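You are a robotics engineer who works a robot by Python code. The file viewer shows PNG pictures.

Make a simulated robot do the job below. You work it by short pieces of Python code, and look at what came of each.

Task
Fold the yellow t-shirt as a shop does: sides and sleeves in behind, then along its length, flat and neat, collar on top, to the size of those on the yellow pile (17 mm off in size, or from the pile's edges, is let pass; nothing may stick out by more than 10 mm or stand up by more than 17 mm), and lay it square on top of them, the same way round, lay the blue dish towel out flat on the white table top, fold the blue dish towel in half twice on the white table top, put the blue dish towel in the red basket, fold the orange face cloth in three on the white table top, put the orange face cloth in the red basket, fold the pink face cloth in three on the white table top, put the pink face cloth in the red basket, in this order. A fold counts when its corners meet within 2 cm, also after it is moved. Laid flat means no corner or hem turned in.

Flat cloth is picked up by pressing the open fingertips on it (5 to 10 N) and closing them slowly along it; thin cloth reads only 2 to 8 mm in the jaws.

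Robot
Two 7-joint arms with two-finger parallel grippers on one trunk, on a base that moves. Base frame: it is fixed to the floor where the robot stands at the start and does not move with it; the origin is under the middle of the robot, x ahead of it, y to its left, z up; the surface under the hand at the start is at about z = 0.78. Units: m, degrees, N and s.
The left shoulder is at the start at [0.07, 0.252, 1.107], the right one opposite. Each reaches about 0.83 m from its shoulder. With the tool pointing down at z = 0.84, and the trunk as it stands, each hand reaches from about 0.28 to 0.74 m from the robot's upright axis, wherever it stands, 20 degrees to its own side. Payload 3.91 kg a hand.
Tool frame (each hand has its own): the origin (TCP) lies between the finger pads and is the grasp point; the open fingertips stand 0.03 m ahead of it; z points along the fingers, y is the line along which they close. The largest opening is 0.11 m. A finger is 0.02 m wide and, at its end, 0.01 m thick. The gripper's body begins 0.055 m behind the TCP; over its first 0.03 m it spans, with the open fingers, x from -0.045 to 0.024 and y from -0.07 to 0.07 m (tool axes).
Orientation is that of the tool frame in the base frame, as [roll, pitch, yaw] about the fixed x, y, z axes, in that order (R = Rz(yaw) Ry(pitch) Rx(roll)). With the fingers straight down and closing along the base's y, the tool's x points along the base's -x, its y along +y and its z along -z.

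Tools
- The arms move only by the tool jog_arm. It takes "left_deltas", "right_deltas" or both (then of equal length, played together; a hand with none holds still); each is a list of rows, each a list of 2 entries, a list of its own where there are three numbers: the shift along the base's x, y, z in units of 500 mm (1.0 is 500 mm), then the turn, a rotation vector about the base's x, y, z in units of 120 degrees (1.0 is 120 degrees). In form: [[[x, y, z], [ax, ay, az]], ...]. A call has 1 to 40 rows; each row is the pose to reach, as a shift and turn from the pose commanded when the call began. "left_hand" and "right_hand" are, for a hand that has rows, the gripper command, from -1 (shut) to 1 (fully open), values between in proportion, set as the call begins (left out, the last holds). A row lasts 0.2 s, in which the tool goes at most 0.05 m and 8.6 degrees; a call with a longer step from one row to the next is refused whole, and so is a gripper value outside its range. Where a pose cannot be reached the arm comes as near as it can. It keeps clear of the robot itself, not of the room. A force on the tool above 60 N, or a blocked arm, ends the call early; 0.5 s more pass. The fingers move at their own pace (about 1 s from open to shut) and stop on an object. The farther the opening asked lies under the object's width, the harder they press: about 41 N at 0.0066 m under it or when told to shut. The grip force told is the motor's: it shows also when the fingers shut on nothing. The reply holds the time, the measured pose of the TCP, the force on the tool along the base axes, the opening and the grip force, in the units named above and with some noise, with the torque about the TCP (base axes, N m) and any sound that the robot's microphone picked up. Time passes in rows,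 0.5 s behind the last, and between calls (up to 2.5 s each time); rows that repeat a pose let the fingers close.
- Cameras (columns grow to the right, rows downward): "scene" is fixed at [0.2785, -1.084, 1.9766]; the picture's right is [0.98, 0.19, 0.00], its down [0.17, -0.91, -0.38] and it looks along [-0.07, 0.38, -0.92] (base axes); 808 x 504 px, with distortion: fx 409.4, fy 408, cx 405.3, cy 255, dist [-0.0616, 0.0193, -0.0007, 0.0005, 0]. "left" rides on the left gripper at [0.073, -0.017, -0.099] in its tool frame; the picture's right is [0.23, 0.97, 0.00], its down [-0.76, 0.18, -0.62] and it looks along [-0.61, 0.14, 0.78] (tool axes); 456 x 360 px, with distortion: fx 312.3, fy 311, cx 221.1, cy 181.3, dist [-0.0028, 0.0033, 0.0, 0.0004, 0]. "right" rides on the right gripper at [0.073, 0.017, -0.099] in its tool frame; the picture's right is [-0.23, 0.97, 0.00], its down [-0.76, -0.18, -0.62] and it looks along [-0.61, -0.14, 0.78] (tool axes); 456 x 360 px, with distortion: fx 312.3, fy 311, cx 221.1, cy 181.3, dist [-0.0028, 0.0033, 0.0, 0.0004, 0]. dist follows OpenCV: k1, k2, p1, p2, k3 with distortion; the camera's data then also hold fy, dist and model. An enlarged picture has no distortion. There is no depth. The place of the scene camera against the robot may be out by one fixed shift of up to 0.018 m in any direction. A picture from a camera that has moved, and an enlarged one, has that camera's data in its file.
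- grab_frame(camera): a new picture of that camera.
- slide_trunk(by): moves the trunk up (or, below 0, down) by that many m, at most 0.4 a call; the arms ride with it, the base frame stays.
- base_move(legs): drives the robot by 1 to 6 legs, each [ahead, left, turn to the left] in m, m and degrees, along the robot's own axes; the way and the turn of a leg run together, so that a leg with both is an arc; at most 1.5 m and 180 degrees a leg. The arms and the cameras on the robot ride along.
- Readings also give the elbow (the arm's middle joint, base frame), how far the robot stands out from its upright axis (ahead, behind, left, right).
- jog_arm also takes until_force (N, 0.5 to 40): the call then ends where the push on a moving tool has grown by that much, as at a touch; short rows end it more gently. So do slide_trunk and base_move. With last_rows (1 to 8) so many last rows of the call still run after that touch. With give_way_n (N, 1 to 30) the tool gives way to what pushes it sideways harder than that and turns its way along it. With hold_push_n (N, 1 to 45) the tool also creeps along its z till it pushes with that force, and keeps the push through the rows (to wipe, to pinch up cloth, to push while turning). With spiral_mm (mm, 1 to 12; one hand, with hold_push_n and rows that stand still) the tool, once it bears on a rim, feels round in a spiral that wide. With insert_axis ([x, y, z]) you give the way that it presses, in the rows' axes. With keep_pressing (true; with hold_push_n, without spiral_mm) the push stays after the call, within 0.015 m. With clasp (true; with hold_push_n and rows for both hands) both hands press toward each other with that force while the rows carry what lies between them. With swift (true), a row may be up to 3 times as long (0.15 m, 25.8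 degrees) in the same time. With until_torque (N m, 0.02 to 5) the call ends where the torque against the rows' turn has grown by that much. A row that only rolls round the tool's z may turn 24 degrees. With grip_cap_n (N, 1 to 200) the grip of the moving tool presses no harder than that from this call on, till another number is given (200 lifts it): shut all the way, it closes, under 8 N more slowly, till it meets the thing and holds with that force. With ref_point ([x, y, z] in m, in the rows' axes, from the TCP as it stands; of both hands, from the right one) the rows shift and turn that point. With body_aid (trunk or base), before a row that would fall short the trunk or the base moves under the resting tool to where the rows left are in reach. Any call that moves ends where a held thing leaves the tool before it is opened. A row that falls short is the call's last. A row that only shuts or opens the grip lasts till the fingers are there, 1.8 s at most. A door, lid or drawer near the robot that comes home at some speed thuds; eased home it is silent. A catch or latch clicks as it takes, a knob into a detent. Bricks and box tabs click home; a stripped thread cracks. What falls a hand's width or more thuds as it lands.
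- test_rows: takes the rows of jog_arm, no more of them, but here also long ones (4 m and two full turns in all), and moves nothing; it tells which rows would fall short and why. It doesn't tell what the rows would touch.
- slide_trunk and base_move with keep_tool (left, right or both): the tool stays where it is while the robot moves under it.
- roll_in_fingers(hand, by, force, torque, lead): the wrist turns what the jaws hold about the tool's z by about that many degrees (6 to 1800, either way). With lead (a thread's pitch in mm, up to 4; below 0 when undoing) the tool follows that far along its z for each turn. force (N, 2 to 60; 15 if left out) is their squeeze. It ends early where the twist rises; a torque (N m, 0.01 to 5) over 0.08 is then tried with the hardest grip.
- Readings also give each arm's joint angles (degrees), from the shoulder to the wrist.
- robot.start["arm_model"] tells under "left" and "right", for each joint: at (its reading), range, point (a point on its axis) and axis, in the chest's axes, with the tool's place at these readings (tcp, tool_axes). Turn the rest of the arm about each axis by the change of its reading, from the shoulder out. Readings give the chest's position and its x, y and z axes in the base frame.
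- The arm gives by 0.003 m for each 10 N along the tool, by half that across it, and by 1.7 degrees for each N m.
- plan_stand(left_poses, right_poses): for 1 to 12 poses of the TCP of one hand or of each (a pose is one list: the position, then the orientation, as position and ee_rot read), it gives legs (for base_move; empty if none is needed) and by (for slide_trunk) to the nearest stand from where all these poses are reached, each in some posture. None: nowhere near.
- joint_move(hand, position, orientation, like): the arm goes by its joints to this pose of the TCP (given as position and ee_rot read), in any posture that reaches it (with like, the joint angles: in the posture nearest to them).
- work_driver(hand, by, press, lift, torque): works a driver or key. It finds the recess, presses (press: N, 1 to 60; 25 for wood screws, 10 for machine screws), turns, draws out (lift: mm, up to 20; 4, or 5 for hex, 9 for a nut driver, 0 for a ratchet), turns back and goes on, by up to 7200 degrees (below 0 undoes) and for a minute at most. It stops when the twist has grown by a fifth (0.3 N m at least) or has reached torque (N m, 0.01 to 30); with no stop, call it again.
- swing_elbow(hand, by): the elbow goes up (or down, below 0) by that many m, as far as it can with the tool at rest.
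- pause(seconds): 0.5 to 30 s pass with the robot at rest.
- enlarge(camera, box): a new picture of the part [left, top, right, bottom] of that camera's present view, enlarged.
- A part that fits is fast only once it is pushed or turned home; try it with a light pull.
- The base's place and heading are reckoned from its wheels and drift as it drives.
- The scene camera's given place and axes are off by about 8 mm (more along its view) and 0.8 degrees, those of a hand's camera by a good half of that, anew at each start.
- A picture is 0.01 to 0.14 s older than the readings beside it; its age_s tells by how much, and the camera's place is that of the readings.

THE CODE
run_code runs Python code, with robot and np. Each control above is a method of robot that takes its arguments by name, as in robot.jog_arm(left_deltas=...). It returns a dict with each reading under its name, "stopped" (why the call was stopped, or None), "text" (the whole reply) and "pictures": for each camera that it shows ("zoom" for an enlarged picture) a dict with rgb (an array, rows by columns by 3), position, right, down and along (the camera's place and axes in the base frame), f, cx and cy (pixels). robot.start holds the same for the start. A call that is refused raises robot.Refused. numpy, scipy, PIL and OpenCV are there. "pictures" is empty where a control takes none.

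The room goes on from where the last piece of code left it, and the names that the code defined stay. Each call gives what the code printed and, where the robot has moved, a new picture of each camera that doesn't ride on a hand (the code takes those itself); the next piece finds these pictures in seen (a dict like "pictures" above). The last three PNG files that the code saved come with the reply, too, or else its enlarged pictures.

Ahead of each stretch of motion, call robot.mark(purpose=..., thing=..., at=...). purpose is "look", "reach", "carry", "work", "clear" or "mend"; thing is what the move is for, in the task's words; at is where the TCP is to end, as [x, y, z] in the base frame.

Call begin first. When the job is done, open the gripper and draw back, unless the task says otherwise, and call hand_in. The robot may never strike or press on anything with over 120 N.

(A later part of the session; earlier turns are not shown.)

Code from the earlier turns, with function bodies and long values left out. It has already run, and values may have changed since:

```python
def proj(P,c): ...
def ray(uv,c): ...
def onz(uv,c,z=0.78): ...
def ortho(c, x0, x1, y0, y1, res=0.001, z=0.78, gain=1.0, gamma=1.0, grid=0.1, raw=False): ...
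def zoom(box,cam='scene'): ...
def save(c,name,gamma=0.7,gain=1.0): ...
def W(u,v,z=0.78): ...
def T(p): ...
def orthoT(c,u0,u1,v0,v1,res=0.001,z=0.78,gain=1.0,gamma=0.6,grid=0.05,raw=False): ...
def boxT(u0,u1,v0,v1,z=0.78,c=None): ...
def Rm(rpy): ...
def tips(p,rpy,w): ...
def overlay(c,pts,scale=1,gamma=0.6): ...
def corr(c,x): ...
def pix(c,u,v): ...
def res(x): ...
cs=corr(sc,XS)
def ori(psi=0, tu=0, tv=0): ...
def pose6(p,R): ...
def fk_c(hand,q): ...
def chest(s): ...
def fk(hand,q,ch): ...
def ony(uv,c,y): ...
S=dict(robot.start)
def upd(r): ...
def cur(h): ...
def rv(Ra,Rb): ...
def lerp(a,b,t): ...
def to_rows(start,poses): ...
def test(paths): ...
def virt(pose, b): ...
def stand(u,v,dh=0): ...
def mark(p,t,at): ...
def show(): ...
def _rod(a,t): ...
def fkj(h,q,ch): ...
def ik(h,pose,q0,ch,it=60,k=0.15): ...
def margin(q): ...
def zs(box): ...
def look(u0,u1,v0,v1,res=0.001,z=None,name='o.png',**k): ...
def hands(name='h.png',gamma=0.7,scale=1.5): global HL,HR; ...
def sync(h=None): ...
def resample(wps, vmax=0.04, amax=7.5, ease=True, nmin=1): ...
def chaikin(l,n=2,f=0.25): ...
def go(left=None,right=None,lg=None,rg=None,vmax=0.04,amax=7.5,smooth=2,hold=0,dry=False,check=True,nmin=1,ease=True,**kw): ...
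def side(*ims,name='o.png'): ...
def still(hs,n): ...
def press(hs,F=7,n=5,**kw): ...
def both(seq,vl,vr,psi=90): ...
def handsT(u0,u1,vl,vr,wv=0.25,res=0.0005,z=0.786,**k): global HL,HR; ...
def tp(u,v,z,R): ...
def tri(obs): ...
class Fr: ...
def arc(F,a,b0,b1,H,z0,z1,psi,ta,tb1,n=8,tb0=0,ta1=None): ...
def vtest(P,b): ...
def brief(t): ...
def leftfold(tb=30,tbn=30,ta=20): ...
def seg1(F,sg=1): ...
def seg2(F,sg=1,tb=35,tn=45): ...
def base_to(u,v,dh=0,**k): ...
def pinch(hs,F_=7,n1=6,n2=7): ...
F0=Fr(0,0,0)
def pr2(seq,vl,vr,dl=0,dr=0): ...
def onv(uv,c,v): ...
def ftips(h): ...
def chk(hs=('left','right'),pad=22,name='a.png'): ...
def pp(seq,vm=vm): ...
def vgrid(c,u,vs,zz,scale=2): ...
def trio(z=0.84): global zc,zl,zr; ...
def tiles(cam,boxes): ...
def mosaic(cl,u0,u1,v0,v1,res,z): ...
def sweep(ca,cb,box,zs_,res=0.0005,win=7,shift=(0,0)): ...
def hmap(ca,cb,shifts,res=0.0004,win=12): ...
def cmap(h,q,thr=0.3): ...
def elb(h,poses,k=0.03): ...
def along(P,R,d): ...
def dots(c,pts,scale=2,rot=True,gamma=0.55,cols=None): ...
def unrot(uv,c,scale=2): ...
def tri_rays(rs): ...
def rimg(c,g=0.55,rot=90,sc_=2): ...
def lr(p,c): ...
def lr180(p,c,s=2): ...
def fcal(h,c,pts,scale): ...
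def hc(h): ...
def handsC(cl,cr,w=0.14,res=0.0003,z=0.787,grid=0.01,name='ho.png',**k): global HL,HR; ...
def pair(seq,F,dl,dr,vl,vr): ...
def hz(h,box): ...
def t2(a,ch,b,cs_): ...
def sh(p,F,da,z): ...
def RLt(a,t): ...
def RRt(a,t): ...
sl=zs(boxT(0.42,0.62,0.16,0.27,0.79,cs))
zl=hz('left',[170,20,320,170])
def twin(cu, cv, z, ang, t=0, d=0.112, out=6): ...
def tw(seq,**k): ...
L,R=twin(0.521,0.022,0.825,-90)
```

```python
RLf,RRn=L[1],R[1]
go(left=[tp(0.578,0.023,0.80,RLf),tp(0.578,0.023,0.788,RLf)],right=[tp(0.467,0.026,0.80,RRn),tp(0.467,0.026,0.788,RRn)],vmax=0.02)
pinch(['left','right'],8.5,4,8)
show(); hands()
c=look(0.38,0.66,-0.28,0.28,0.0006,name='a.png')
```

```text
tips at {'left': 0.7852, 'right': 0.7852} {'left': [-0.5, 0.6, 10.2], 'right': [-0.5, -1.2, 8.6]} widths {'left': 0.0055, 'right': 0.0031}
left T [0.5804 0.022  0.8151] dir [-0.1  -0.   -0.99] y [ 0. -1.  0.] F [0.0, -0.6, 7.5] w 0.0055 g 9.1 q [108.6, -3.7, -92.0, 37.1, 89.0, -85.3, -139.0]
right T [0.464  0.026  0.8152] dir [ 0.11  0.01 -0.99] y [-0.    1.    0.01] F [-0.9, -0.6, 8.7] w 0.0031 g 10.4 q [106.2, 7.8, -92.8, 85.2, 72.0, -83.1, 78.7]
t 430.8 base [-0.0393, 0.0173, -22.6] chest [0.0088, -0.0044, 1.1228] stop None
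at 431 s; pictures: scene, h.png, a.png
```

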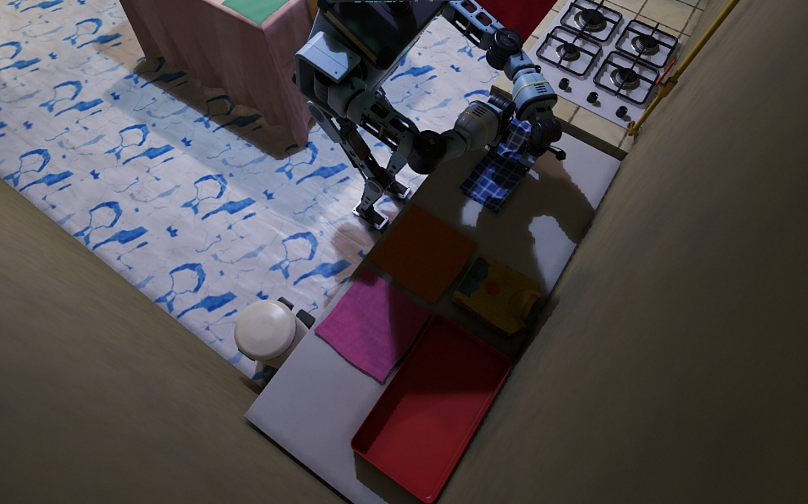

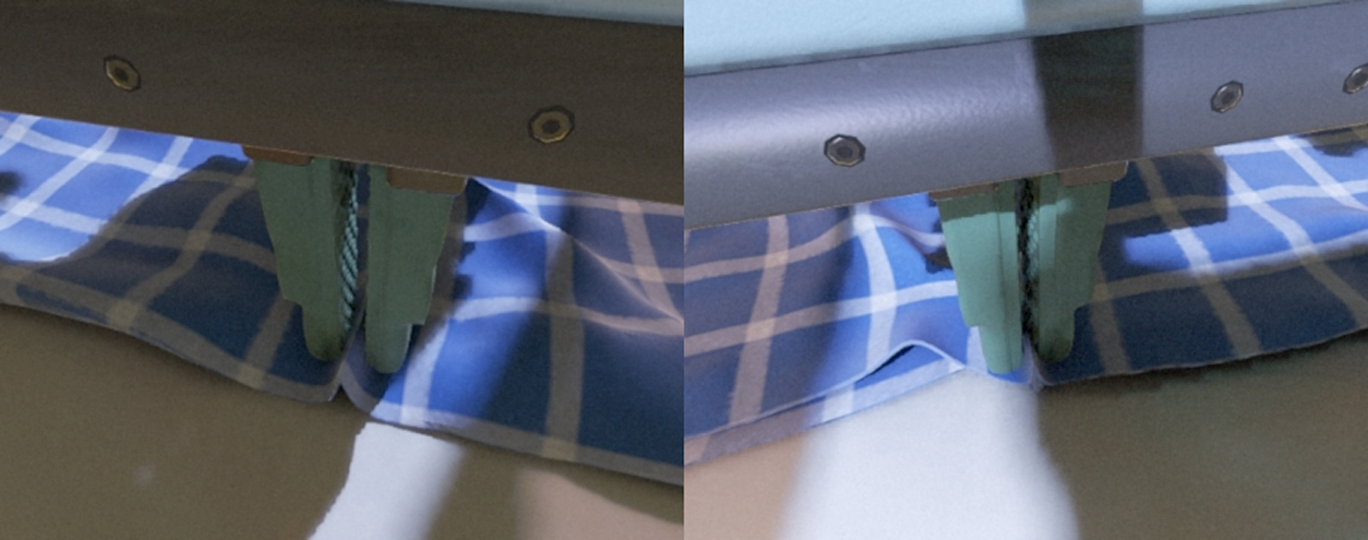

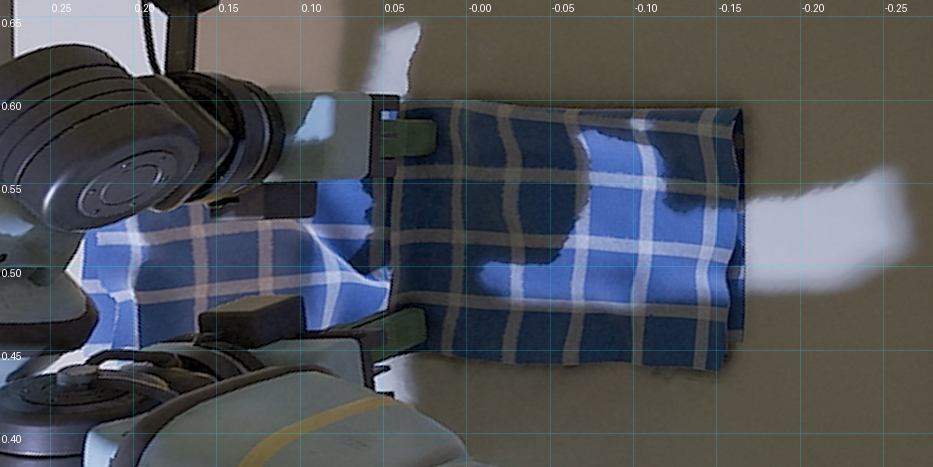

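```python
mark('work','blue dish towel',tp(0.467,0.026,1.02,RRn)[0])
go(left=[tp(0.578,0.023,0.83,RLf)],right=[tp(0.467,0.026,0.83,RRn)],lg=0,rg=0,grip_cap_n=25,vmax=0.012,hold=1)
show(); hands()
zr=hz('right',[120,20,340,200]); rimg(zr,0.55,180,2).save('b.png')
```

```text
left T [0.5813 0.024  0.8554] dir [-0.1   0.   -0.99] y [-0.01 -1.   -0.  ] F [-0.5, 0.6, 0.2] w 0.0043 g 23.8 q [111.9, -2.0, -90.0, 40.8, 89.3, -89.5, -137.5]
right T [0.4643 0.026  0.8554] dir [ 0.1  -0.01 -0.99] y [ 0.    1.   -0.01] F [0.0, -0.4, -0.5] w 0.0027 g 23.1 q [109.2, 7.9, -89.8, 86.9, 74.7, -87.6, 79.6]
t 432.4 base [-0.0393, 0.0173, -22.6] chest [0.0097, -0.0047, 1.1229] stop None
at 432 s; pictures: scene, h.png, b.png
```

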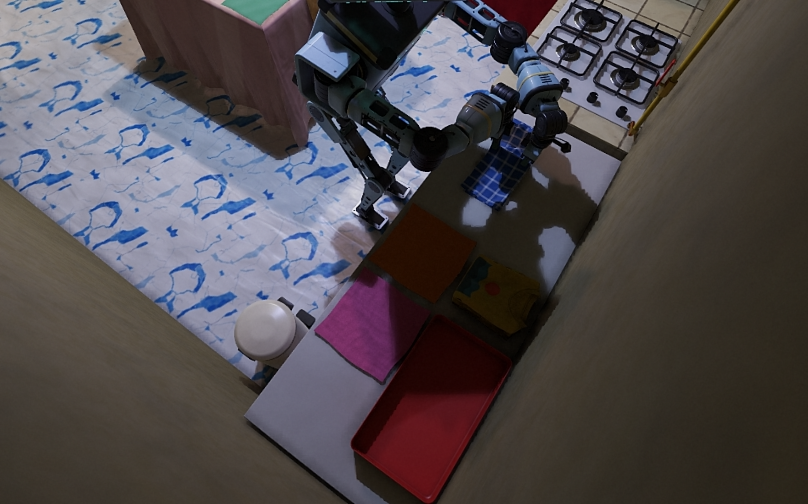

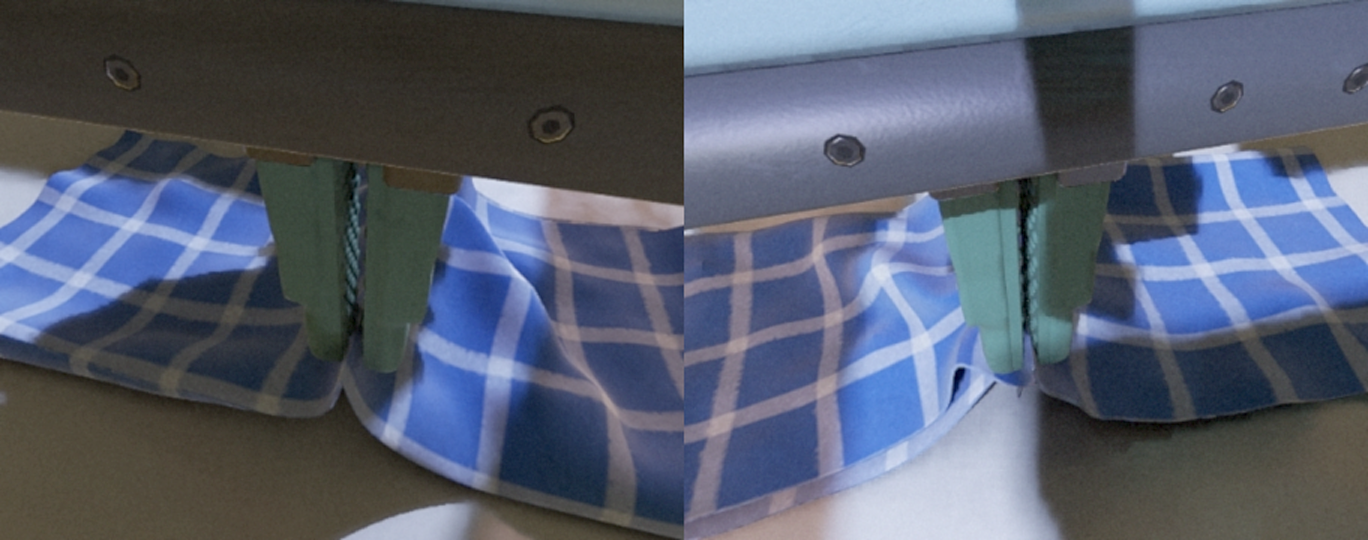

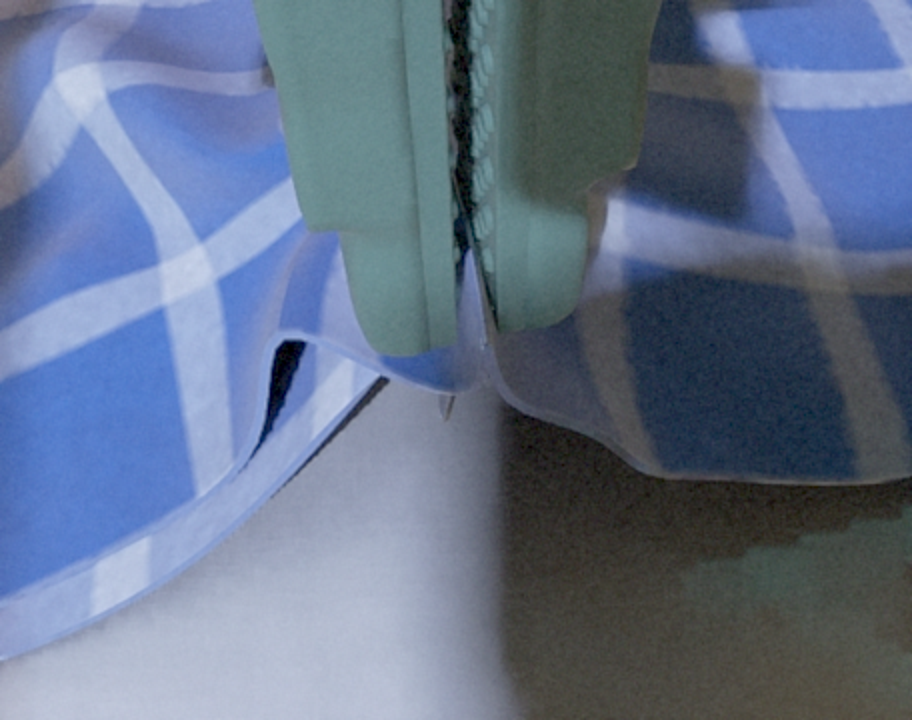

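```python
go(left=[tp(0.578,0.023,1.005,RLf)],right=[tp(0.467,0.026,1.005,RRn)],vmax=0.02,hold=3)
show(); hands()
uv=proj(np.array([W(0.42,-0.08,1.02),W(0.62,0.10,1.02),W(0.42,-0.08,0.78),W(0.62,0.10,0.78),W(0.62,-0.08,0.78)]),cs)
c=zs([int(uv[:,0].min()-5),int(max(0,uv[:,1].min()-5)),int(uv[:,0].max()+5),int(uv[:,1].max()+5)]); save(c,'a.png',0.5)
```

```text
left T [0.5807 0.0242 1.0304] dir [-0.1   0.   -0.99] y [-0.01 -1.   -0.  ] F [-0.3, 0.3, 0.2] w 0.0043 g 23.9 q [127.1, -3.6, -83.5, 37.5, 94.3, -104.9, -138.1]
right T [0.4641 0.0262 1.0309] dir [ 0.1  -0.   -0.99] y [ 0.  1. -0.] F [-0.5, -0.5, -0.5] w 0.0027 g 23.2 q [124.5, 6.8, -78.9, 85.1, 88.9, -101.2, 78.4]
t 435.1 base [-0.0393, 0.0173, -22.6] chest [0.0096, -0.0046, 1.1231] stop None
at 436 s; pictures: scene, h.png, a.png
```

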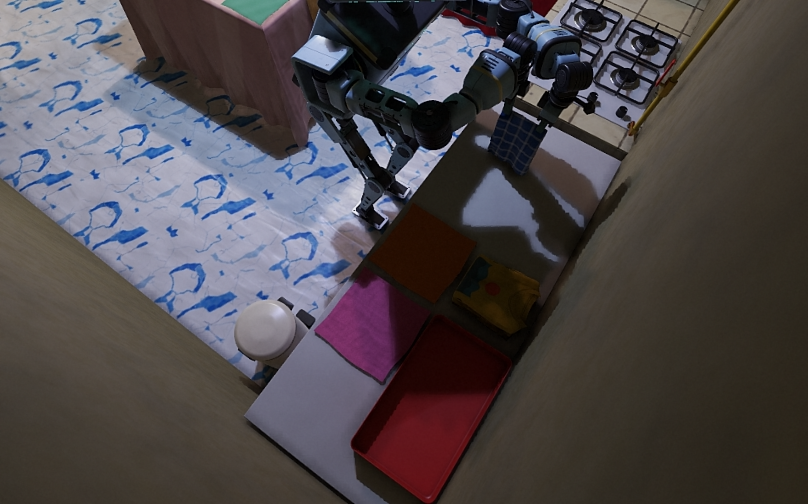

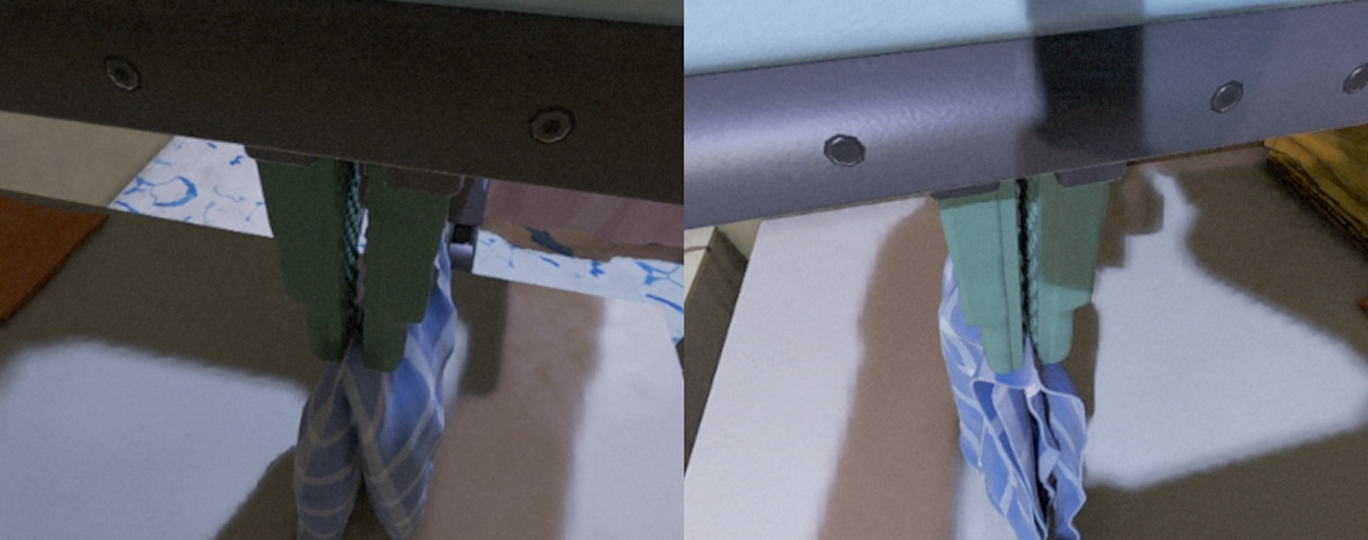

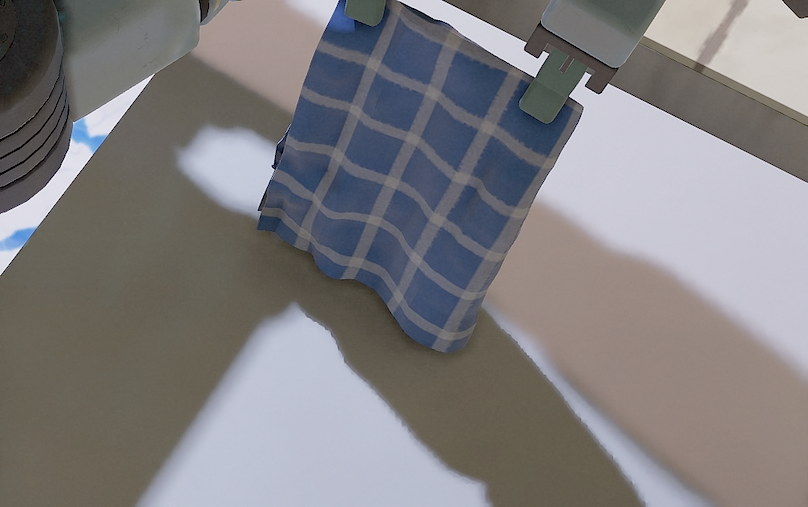

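```python
def tw2(seq): return tw(seq,d=0.111)
P1=tw2([(0.53,0.018,1.015,-75,2),(0.565,-0.005,1.022,-35,10),(0.602,-0.025,1.018,0,20)])
P2=tw2([(0.582,-0.025,0.985,0,28),(0.475,-0.025,0.89,0,42),(0.39,-0.025,0.815,0,48),(0.364,-0.025,0.801,0,48)])
mark('work','blue dish towel',P2['right'][-1][0])
Pall={h:P1[h]+P2[h] for h in P1}
t=go(**Pall,vmax=0.024,amax=6.5,dry=True)
if 'every row' in t:
    go(**Pall,vmax=0.024,amax=6.5,hold=1)
    show(); hands(); c=look(0.30,0.66,-0.2,0.15,0.0005,name='a.png')
```

```text
30 rows: every row is in reach
left T [0.3412 0.0337 0.8167] dir [ 0.74 -0.07 -0.67] y [0.67 0.07 0.74] F [0.1, 0.0, 0.4] w 0.0043 g 23.1 q [105.8, 14.1, -117.0, 131.9, 18.0, -101.6, 37.0]
right T [ 0.3424 -0.0826  0.8169] dir [ 0.74  0.07 -0.66] y [-0.67  0.08 -0.74] F [-0.3, -0.4, -0.4] w 0.0027 g 23.3 q [96.7, 27.5, -111.0, 137.6, 8.0, -101.4, 25.7]
t 442.7 base [-0.0393, 0.0173, -22.6] chest [0.0098, -0.0047, 1.1231] stop None
at 443 s; pictures: scene, h.png, a.png
```

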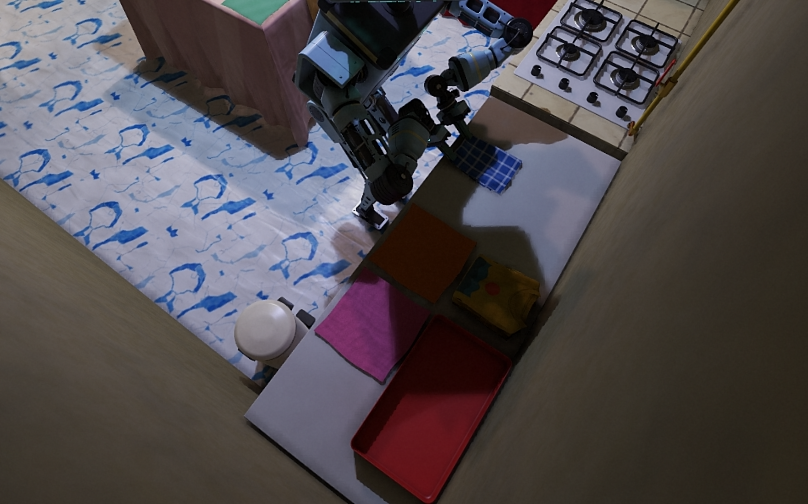

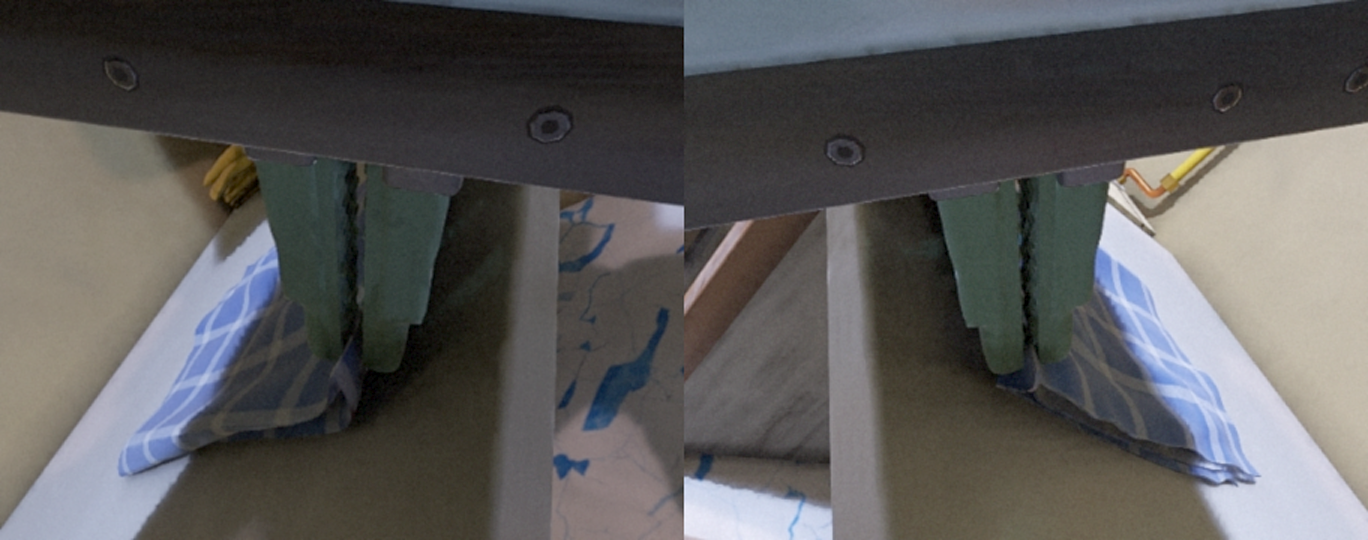

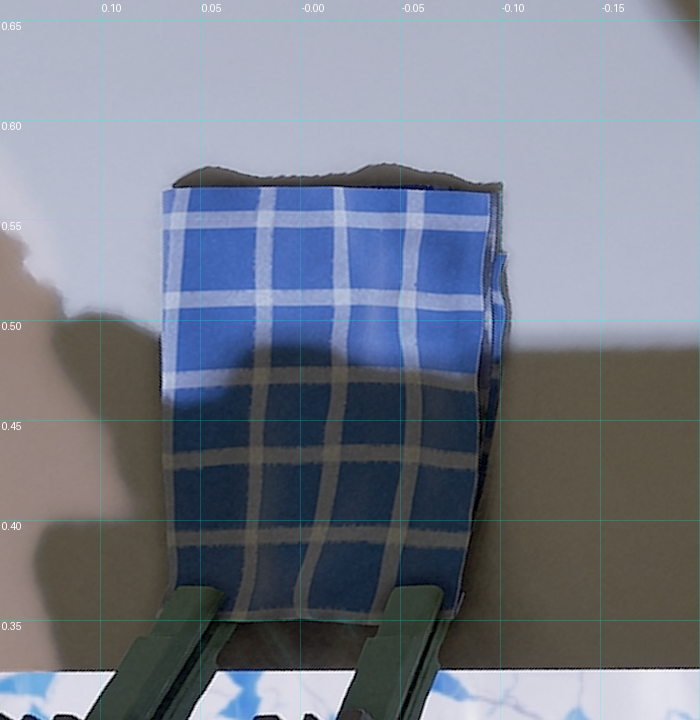

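```python
zr=hz('right',[50,10,270,130]); rimg(zr,0.6,180,2).save('b.png')
sr=zs(boxT(0.47,0.59,-0.13,-0.06,0.79,cs)); save(sr,'a.png',0.55)
zl=hz('left',[200,20,400,150]); rimg(zl,0.6,180,2).save('c.png')
```

```text
at 443 s; pictures: b.png, a.png, c.png
```

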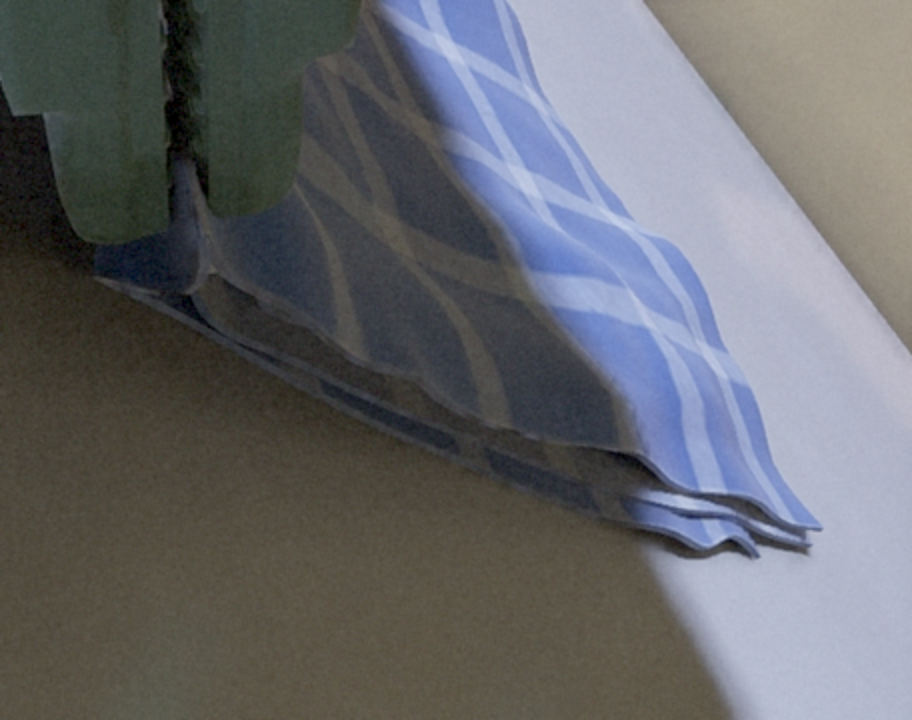

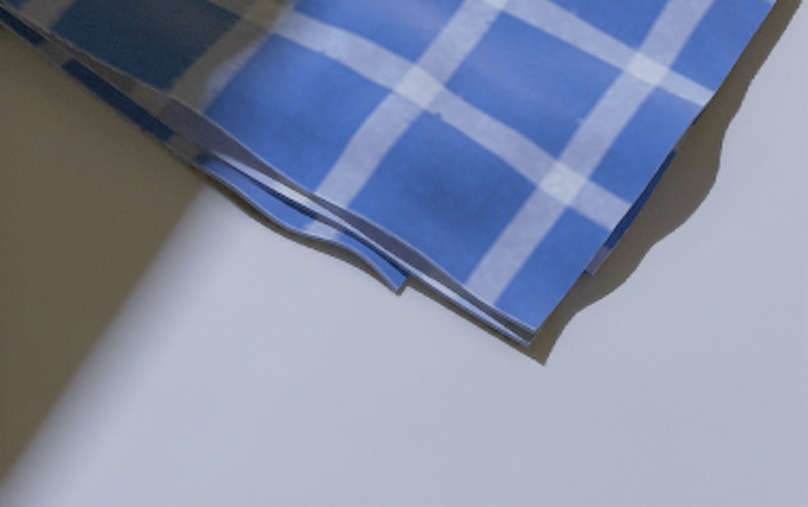

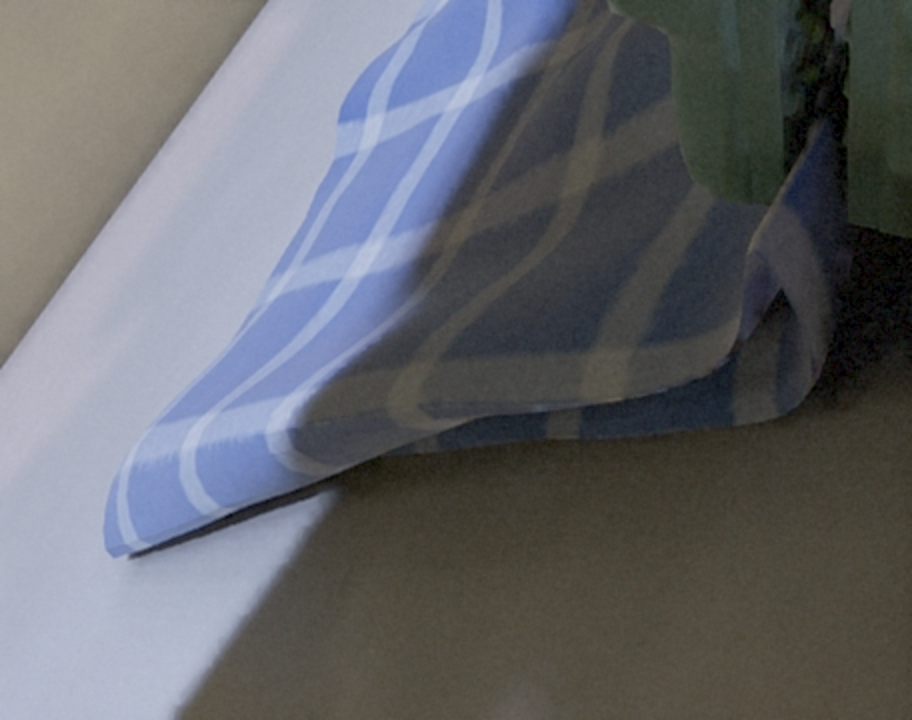

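```python
mark('clear','blue dish towel',twin(0.345,-0.025,0.85,0,25)[1][0])
go(**tw2([(0.362,-0.025,0.806,0,48)]),lg=0.024,rg=0.024,nmin=2,hold=1)
go(left=[twin(0.342,-0.025,0.815,0,45,d=0.115)[0],F0.tip(0.335,0.07,0.85,-90,30),F0.tip(0.35,0.14,0.87,-90,30)],
   right=[twin(0.342,-0.025,0.815,0,45,d=0.115)[1],F0.tip(0.345,-0.08,0.85,90,25),F0.tip(0.40,-0.06,0.86,90,8)],vmax=0.025)
show(); hands(); c=look(0.30,0.66,-0.2,0.15,0.0005,name='a.png')
```

```text
Traceback (most recent call last):
  File "code174", line 3, in <module>
    go(left=[twin(0.342,-0.025,0.815,0,45,d=0.115)[0],F0.tip(0.335,0.07,0.85,-90,30),F0.tip(0.35,0.14,0.87,-90,30)],
    ~~^^^^^^^^^^^^^^^^^^^^^^^^^^^^^^^^^^^^^^^^^^^^^^^^^^^^^^^^^^^^^^^^^^^^^^^^^^^^^^^^^^^^^^^^^^^^^^^^^^^^^^^^^^^^^^
  File "code13", line 37, in go
    if 'short' in t and 'would fall short' in t: raise Exception(t)
                                                 ^^^^^^^^^^^^^^^^^^
Exception: left hand would fall short: row 7, 8 (row 7: joint 4 at its end (1 is at the shoulder); short by 0.017 m and 0.0 degrees; the last pose is in reach with the trunk moved by 0.05 m; with body_aid the robot looks for a place from which the rows are in reach)
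at 444 s; pictures: scene
```

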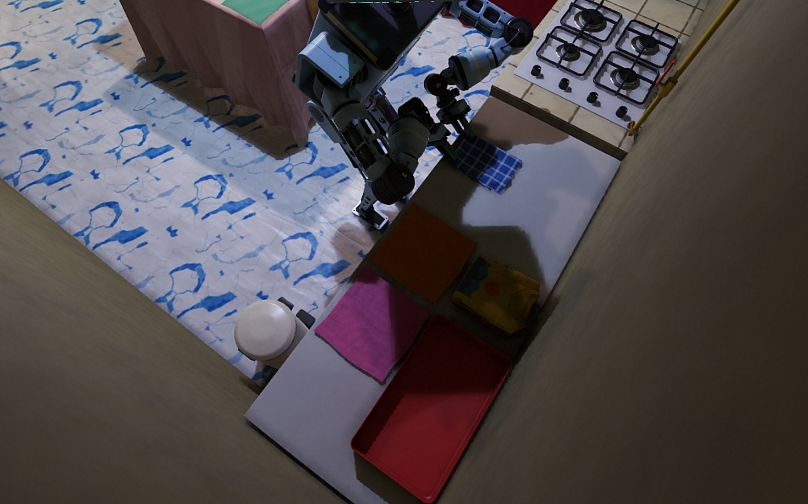

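```python
mark('clear','blue dish towel',twin(0.245,-0.06,0.806,0,48)[1][0])
base_to(-0.16,-0.035)
show(); hands(); c=look(0.30,0.66,-0.2,0.15,0.0005,name='a.png')
zr=hz('right',[50,10,270,180]); rimg(zr,0.6,180,2).save('b.png')
```

```text
base at [-0.154 -0.037  0.   ] -22.9
left T [ 0.2244 -0.0012  0.8217] dir [ 0.74 -0.07 -0.67] y [0.67 0.07 0.74] F [0.0, 0.4, 0.3] w 0.0242 g 0.1 q [106.2, 14.1, -116.3, 132.7, 18.7, -102.4, 36.9]
right T [ 0.225  -0.1175  0.8214] dir [ 0.74  0.07 -0.66] y [-0.67  0.08 -0.74] F [-0.8, -0.8, -0.5] w 0.0238 g 0.0 q [97.9, 27.2, -111.2, 138.5, 9.0, -102.2, 26.3]
t 445.5 base [-0.1561, 0.0257, -22.9] chest [-0.1098, 0.0082, 1.122] stop None
at 446 s; pictures: scene, h.png, a.png, b.png
```

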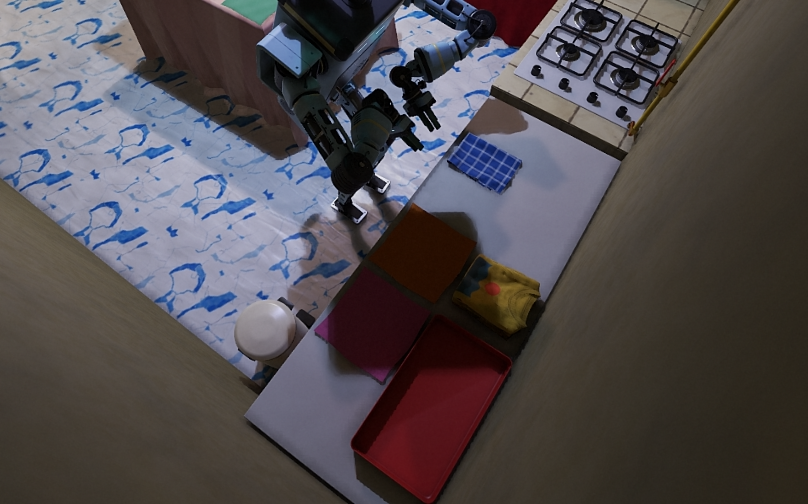

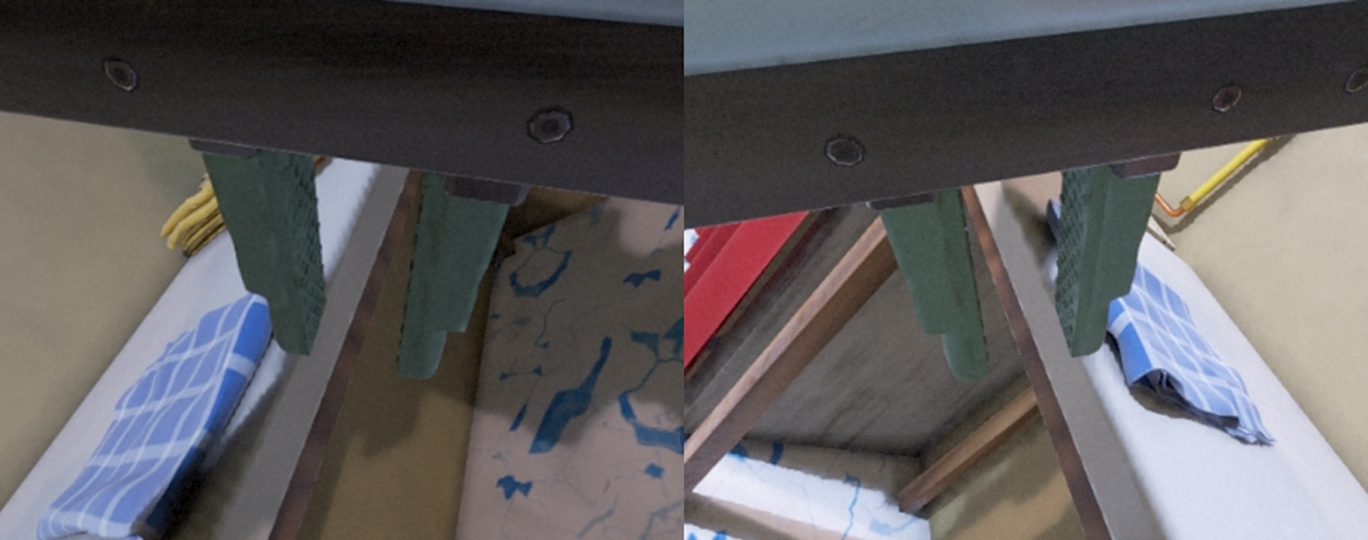

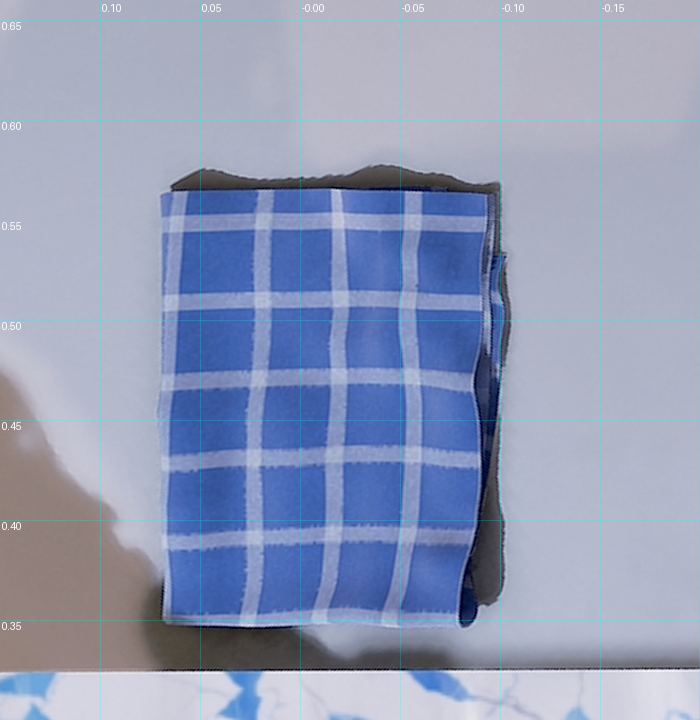

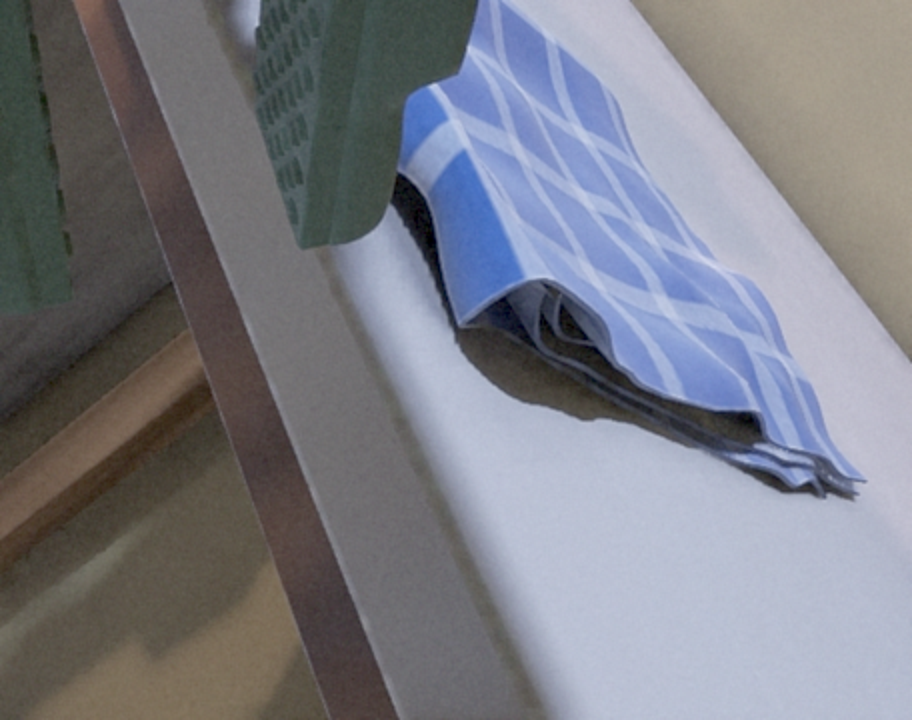

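```python
RLa=F0.R(-90,0)
mark('reach','blue dish towel',tp(0.458,0.0,0.79,RLa)[0])
go(left=[F0.tip(0.28,0.01,0.85,-90,35),F0.tip(0.42,0.005,0.86,-90,8),tp(0.458,0.0,0.83,RLa),tp(0.458,0.0,0.793,RLa)],
   right=[F0.tip(0.25,-0.13,0.81,90,52),F0.tip(0.255,-0.16,0.815,90,60),F0.tip(0.258,-0.18,0.815,90,65),F0.tip(0.26,-0.19,0.815,90,69)],lg=0.11,rg=0.075,vmax=0.035)
press(['left'],4,6); show()
z0=(cur('left')[0]+0.03*cur('left')[1][:,2])[2]; print(z0)
hands()
```

```text
left T [ 4.575e-01 -1.000e-04  8.167e-01] dir [ 0. -0. -1.] y [ 1. -0.  0.] F [-0.2, 0.3, 3.6] w 0.11 g 0.0 q [109.1, 4.9, -92.5, 54.9, 83.8, -81.7, -39.6]
right T [ 0.231  -0.19    0.8262] dir [ 0.93  0.   -0.36] y [-0.36  0.   -0.93] F [-0.3, -0.5, -0.6] w 0.0753 g 0.0 q [96.4, 35.8, -125.6, 140.0, -22.3, -108.9, 22.9]
t 449.3 base [-0.1564, 0.0257, -22.9] chest [-0.1107, 0.0083, 1.1215] stop None
0.7867000456926013
at 449 s; pictures: scene, h.png
```

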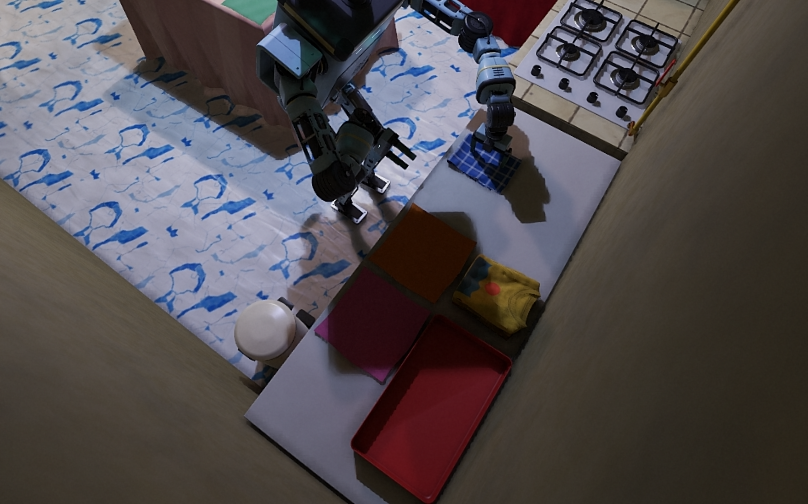

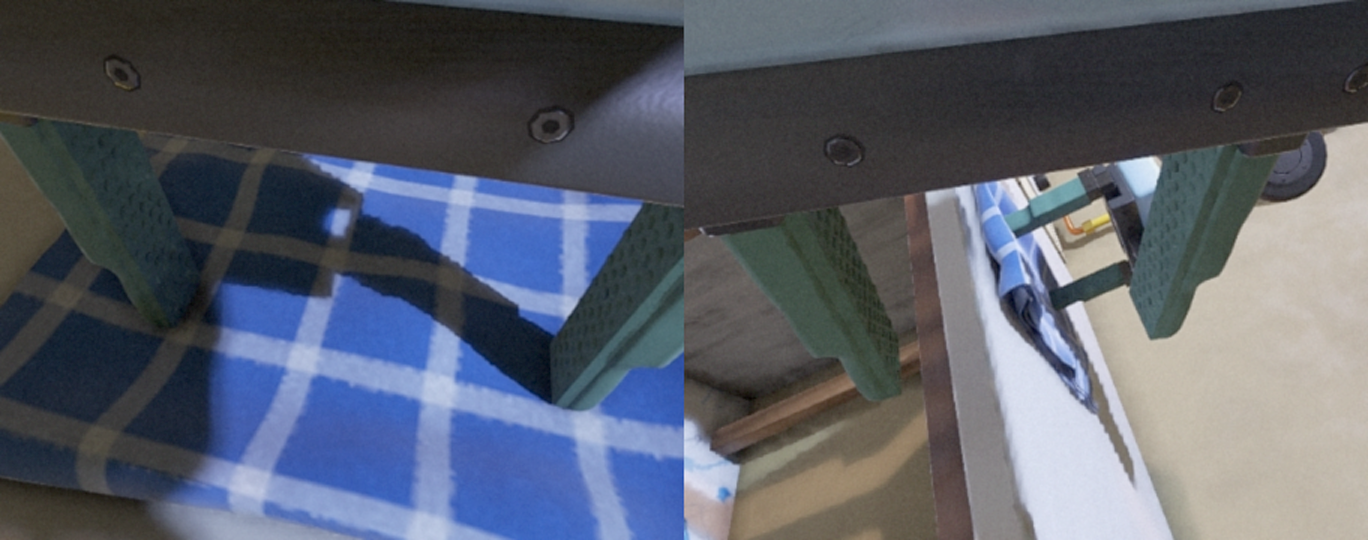

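```python
path=[tp(0.452,-0.01,z0,F0.R(-60,0)),tp(0.43,-0.022,z0,F0.R(-25,0)),tp(0.40,-0.032,z0,F0.R(0,0)),tp(0.355,-0.035,z0,F0.R(0,0))]
mark('carry','blue dish towel',path[-1][0])
go(left=path,vmax=0.015,amax=6.5,hold_push_n=4)
show(); hands(); c=look(0.26,0.56,-0.22,0.15,0.0005,name='a.png')
```

```text
left T [ 0.3555 -0.0352  0.8167] dir [ 0. -0. -1.] y [ 0.  1. -0.] F [1.4, -0.4, 4.1] w 0.11 g 0.0 q [102.6, 10.5, -86.0, 82.9, 73.9, -88.8, 72.0]
right T [ 0.2311 -0.19    0.8261] dir [ 0.93  0.   -0.36] y [-0.36  0.   -0.93] F [-0.7, -0.1, -0.6] w 0.0753 g 0.0 q [96.4, 35.8, -125.6, 140.0, -22.3, -108.9, 22.9]
t 453.3 base [-0.1564, 0.0257, -22.9] chest [-0.1105, 0.0082, 1.1215] stop None
at 453 s; pictures: scene, h.png, a.png
```

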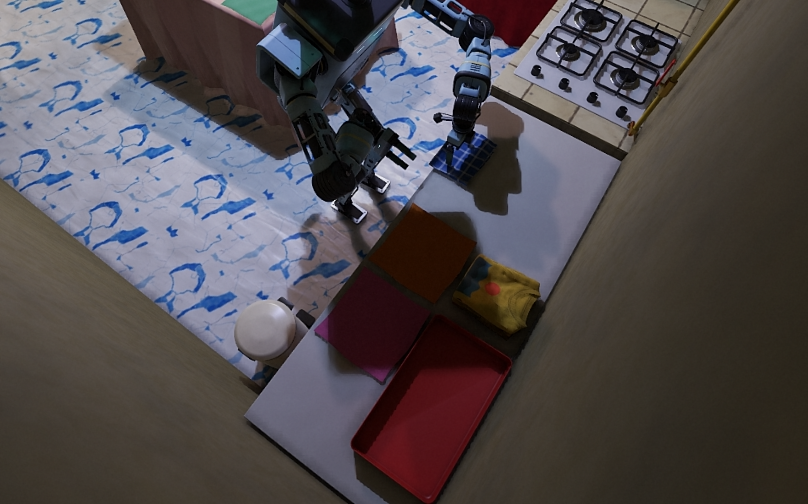

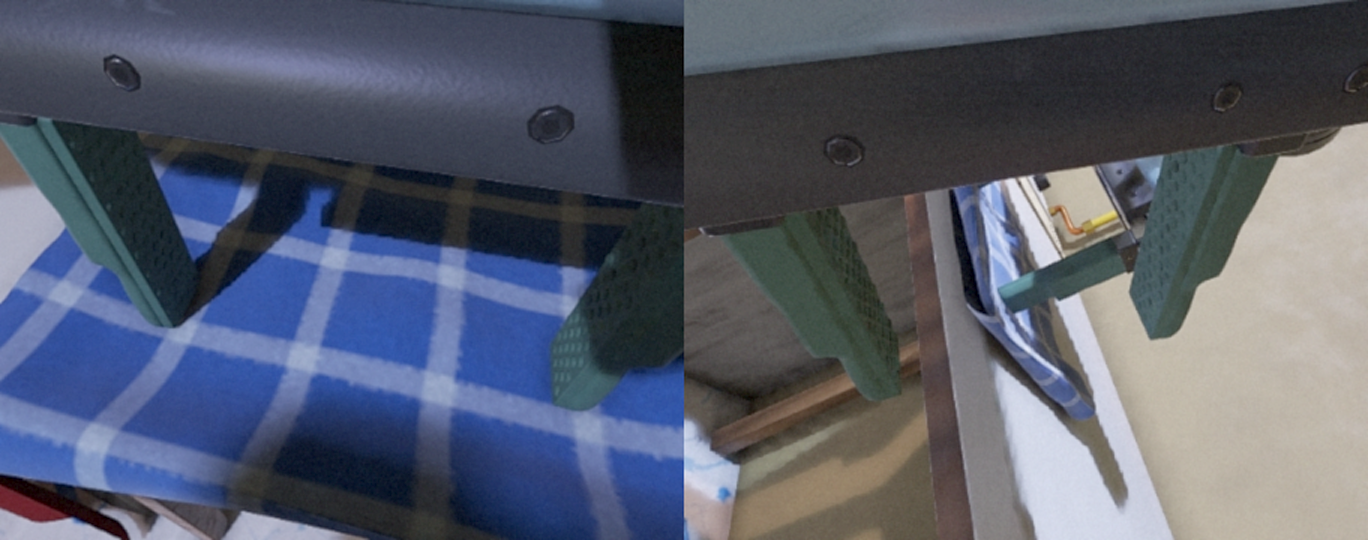

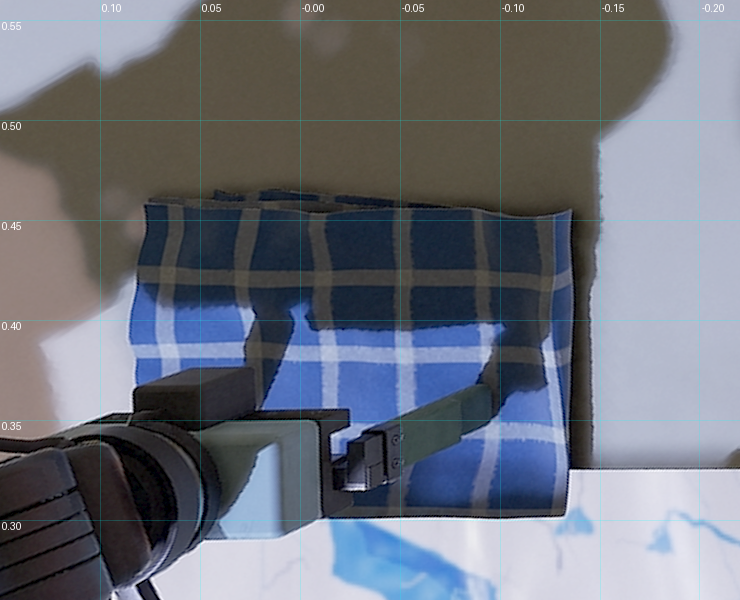

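```python
vl,vr=0.045,-0.118
mark('reach','blue dish towel',F0.tip(0.324,vr,0.801,90,69)[0])
go(left=[tp(0.355,-0.035,0.82,F0.R(0,0)),F0.tip(0.32,0.01,0.86,-35,25),F0.tip(0.275,0.04,0.835,-75,55),F0.tip(0.275,vl,0.803,-90,69)],
   right=[F0.tip(0.262,-0.185,0.815,90,69),F0.tip(0.265,-0.17,0.812,90,69),F0.tip(0.27,-0.14,0.806,90,69),F0.tip(0.275,vr,0.803,90,69)],lg=0.075,vmax=0.035,amax=8.4,hold=1)
show(); hands(); c=look(0.26,0.56,-0.22,0.15,0.0005,name='a.png')
zl=hz('left',[100,10,330,190]); rimg(zl,0.6,180,2).save('b.png')
```

```text
left T [0.2468 0.0454 0.8121] dir [ 0.93  0.   -0.36] y [0.36 0.   0.93] F [-0.1, 0.3, 0.5] w 0.0749 g 0.1 q [113.9, 4.8, -139.4, 129.4, 7.4, -114.2, 52.8]
right T [ 0.2459 -0.1185  0.8145] dir [ 0.93  0.   -0.36] y [-0.36  0.   -0.93] F [-0.4, -0.7, -0.1] w 0.0753 g 0.1 q [84.4, 26.4, -110.5, 130.4, -22.7, -108.4, 12.2]
t 456.9 base [-0.1564, 0.0257, -22.9] chest [-0.1104, 0.0081, 1.1215] stop None
at 457 s; pictures: scene, h.png, a.png, b.png
```

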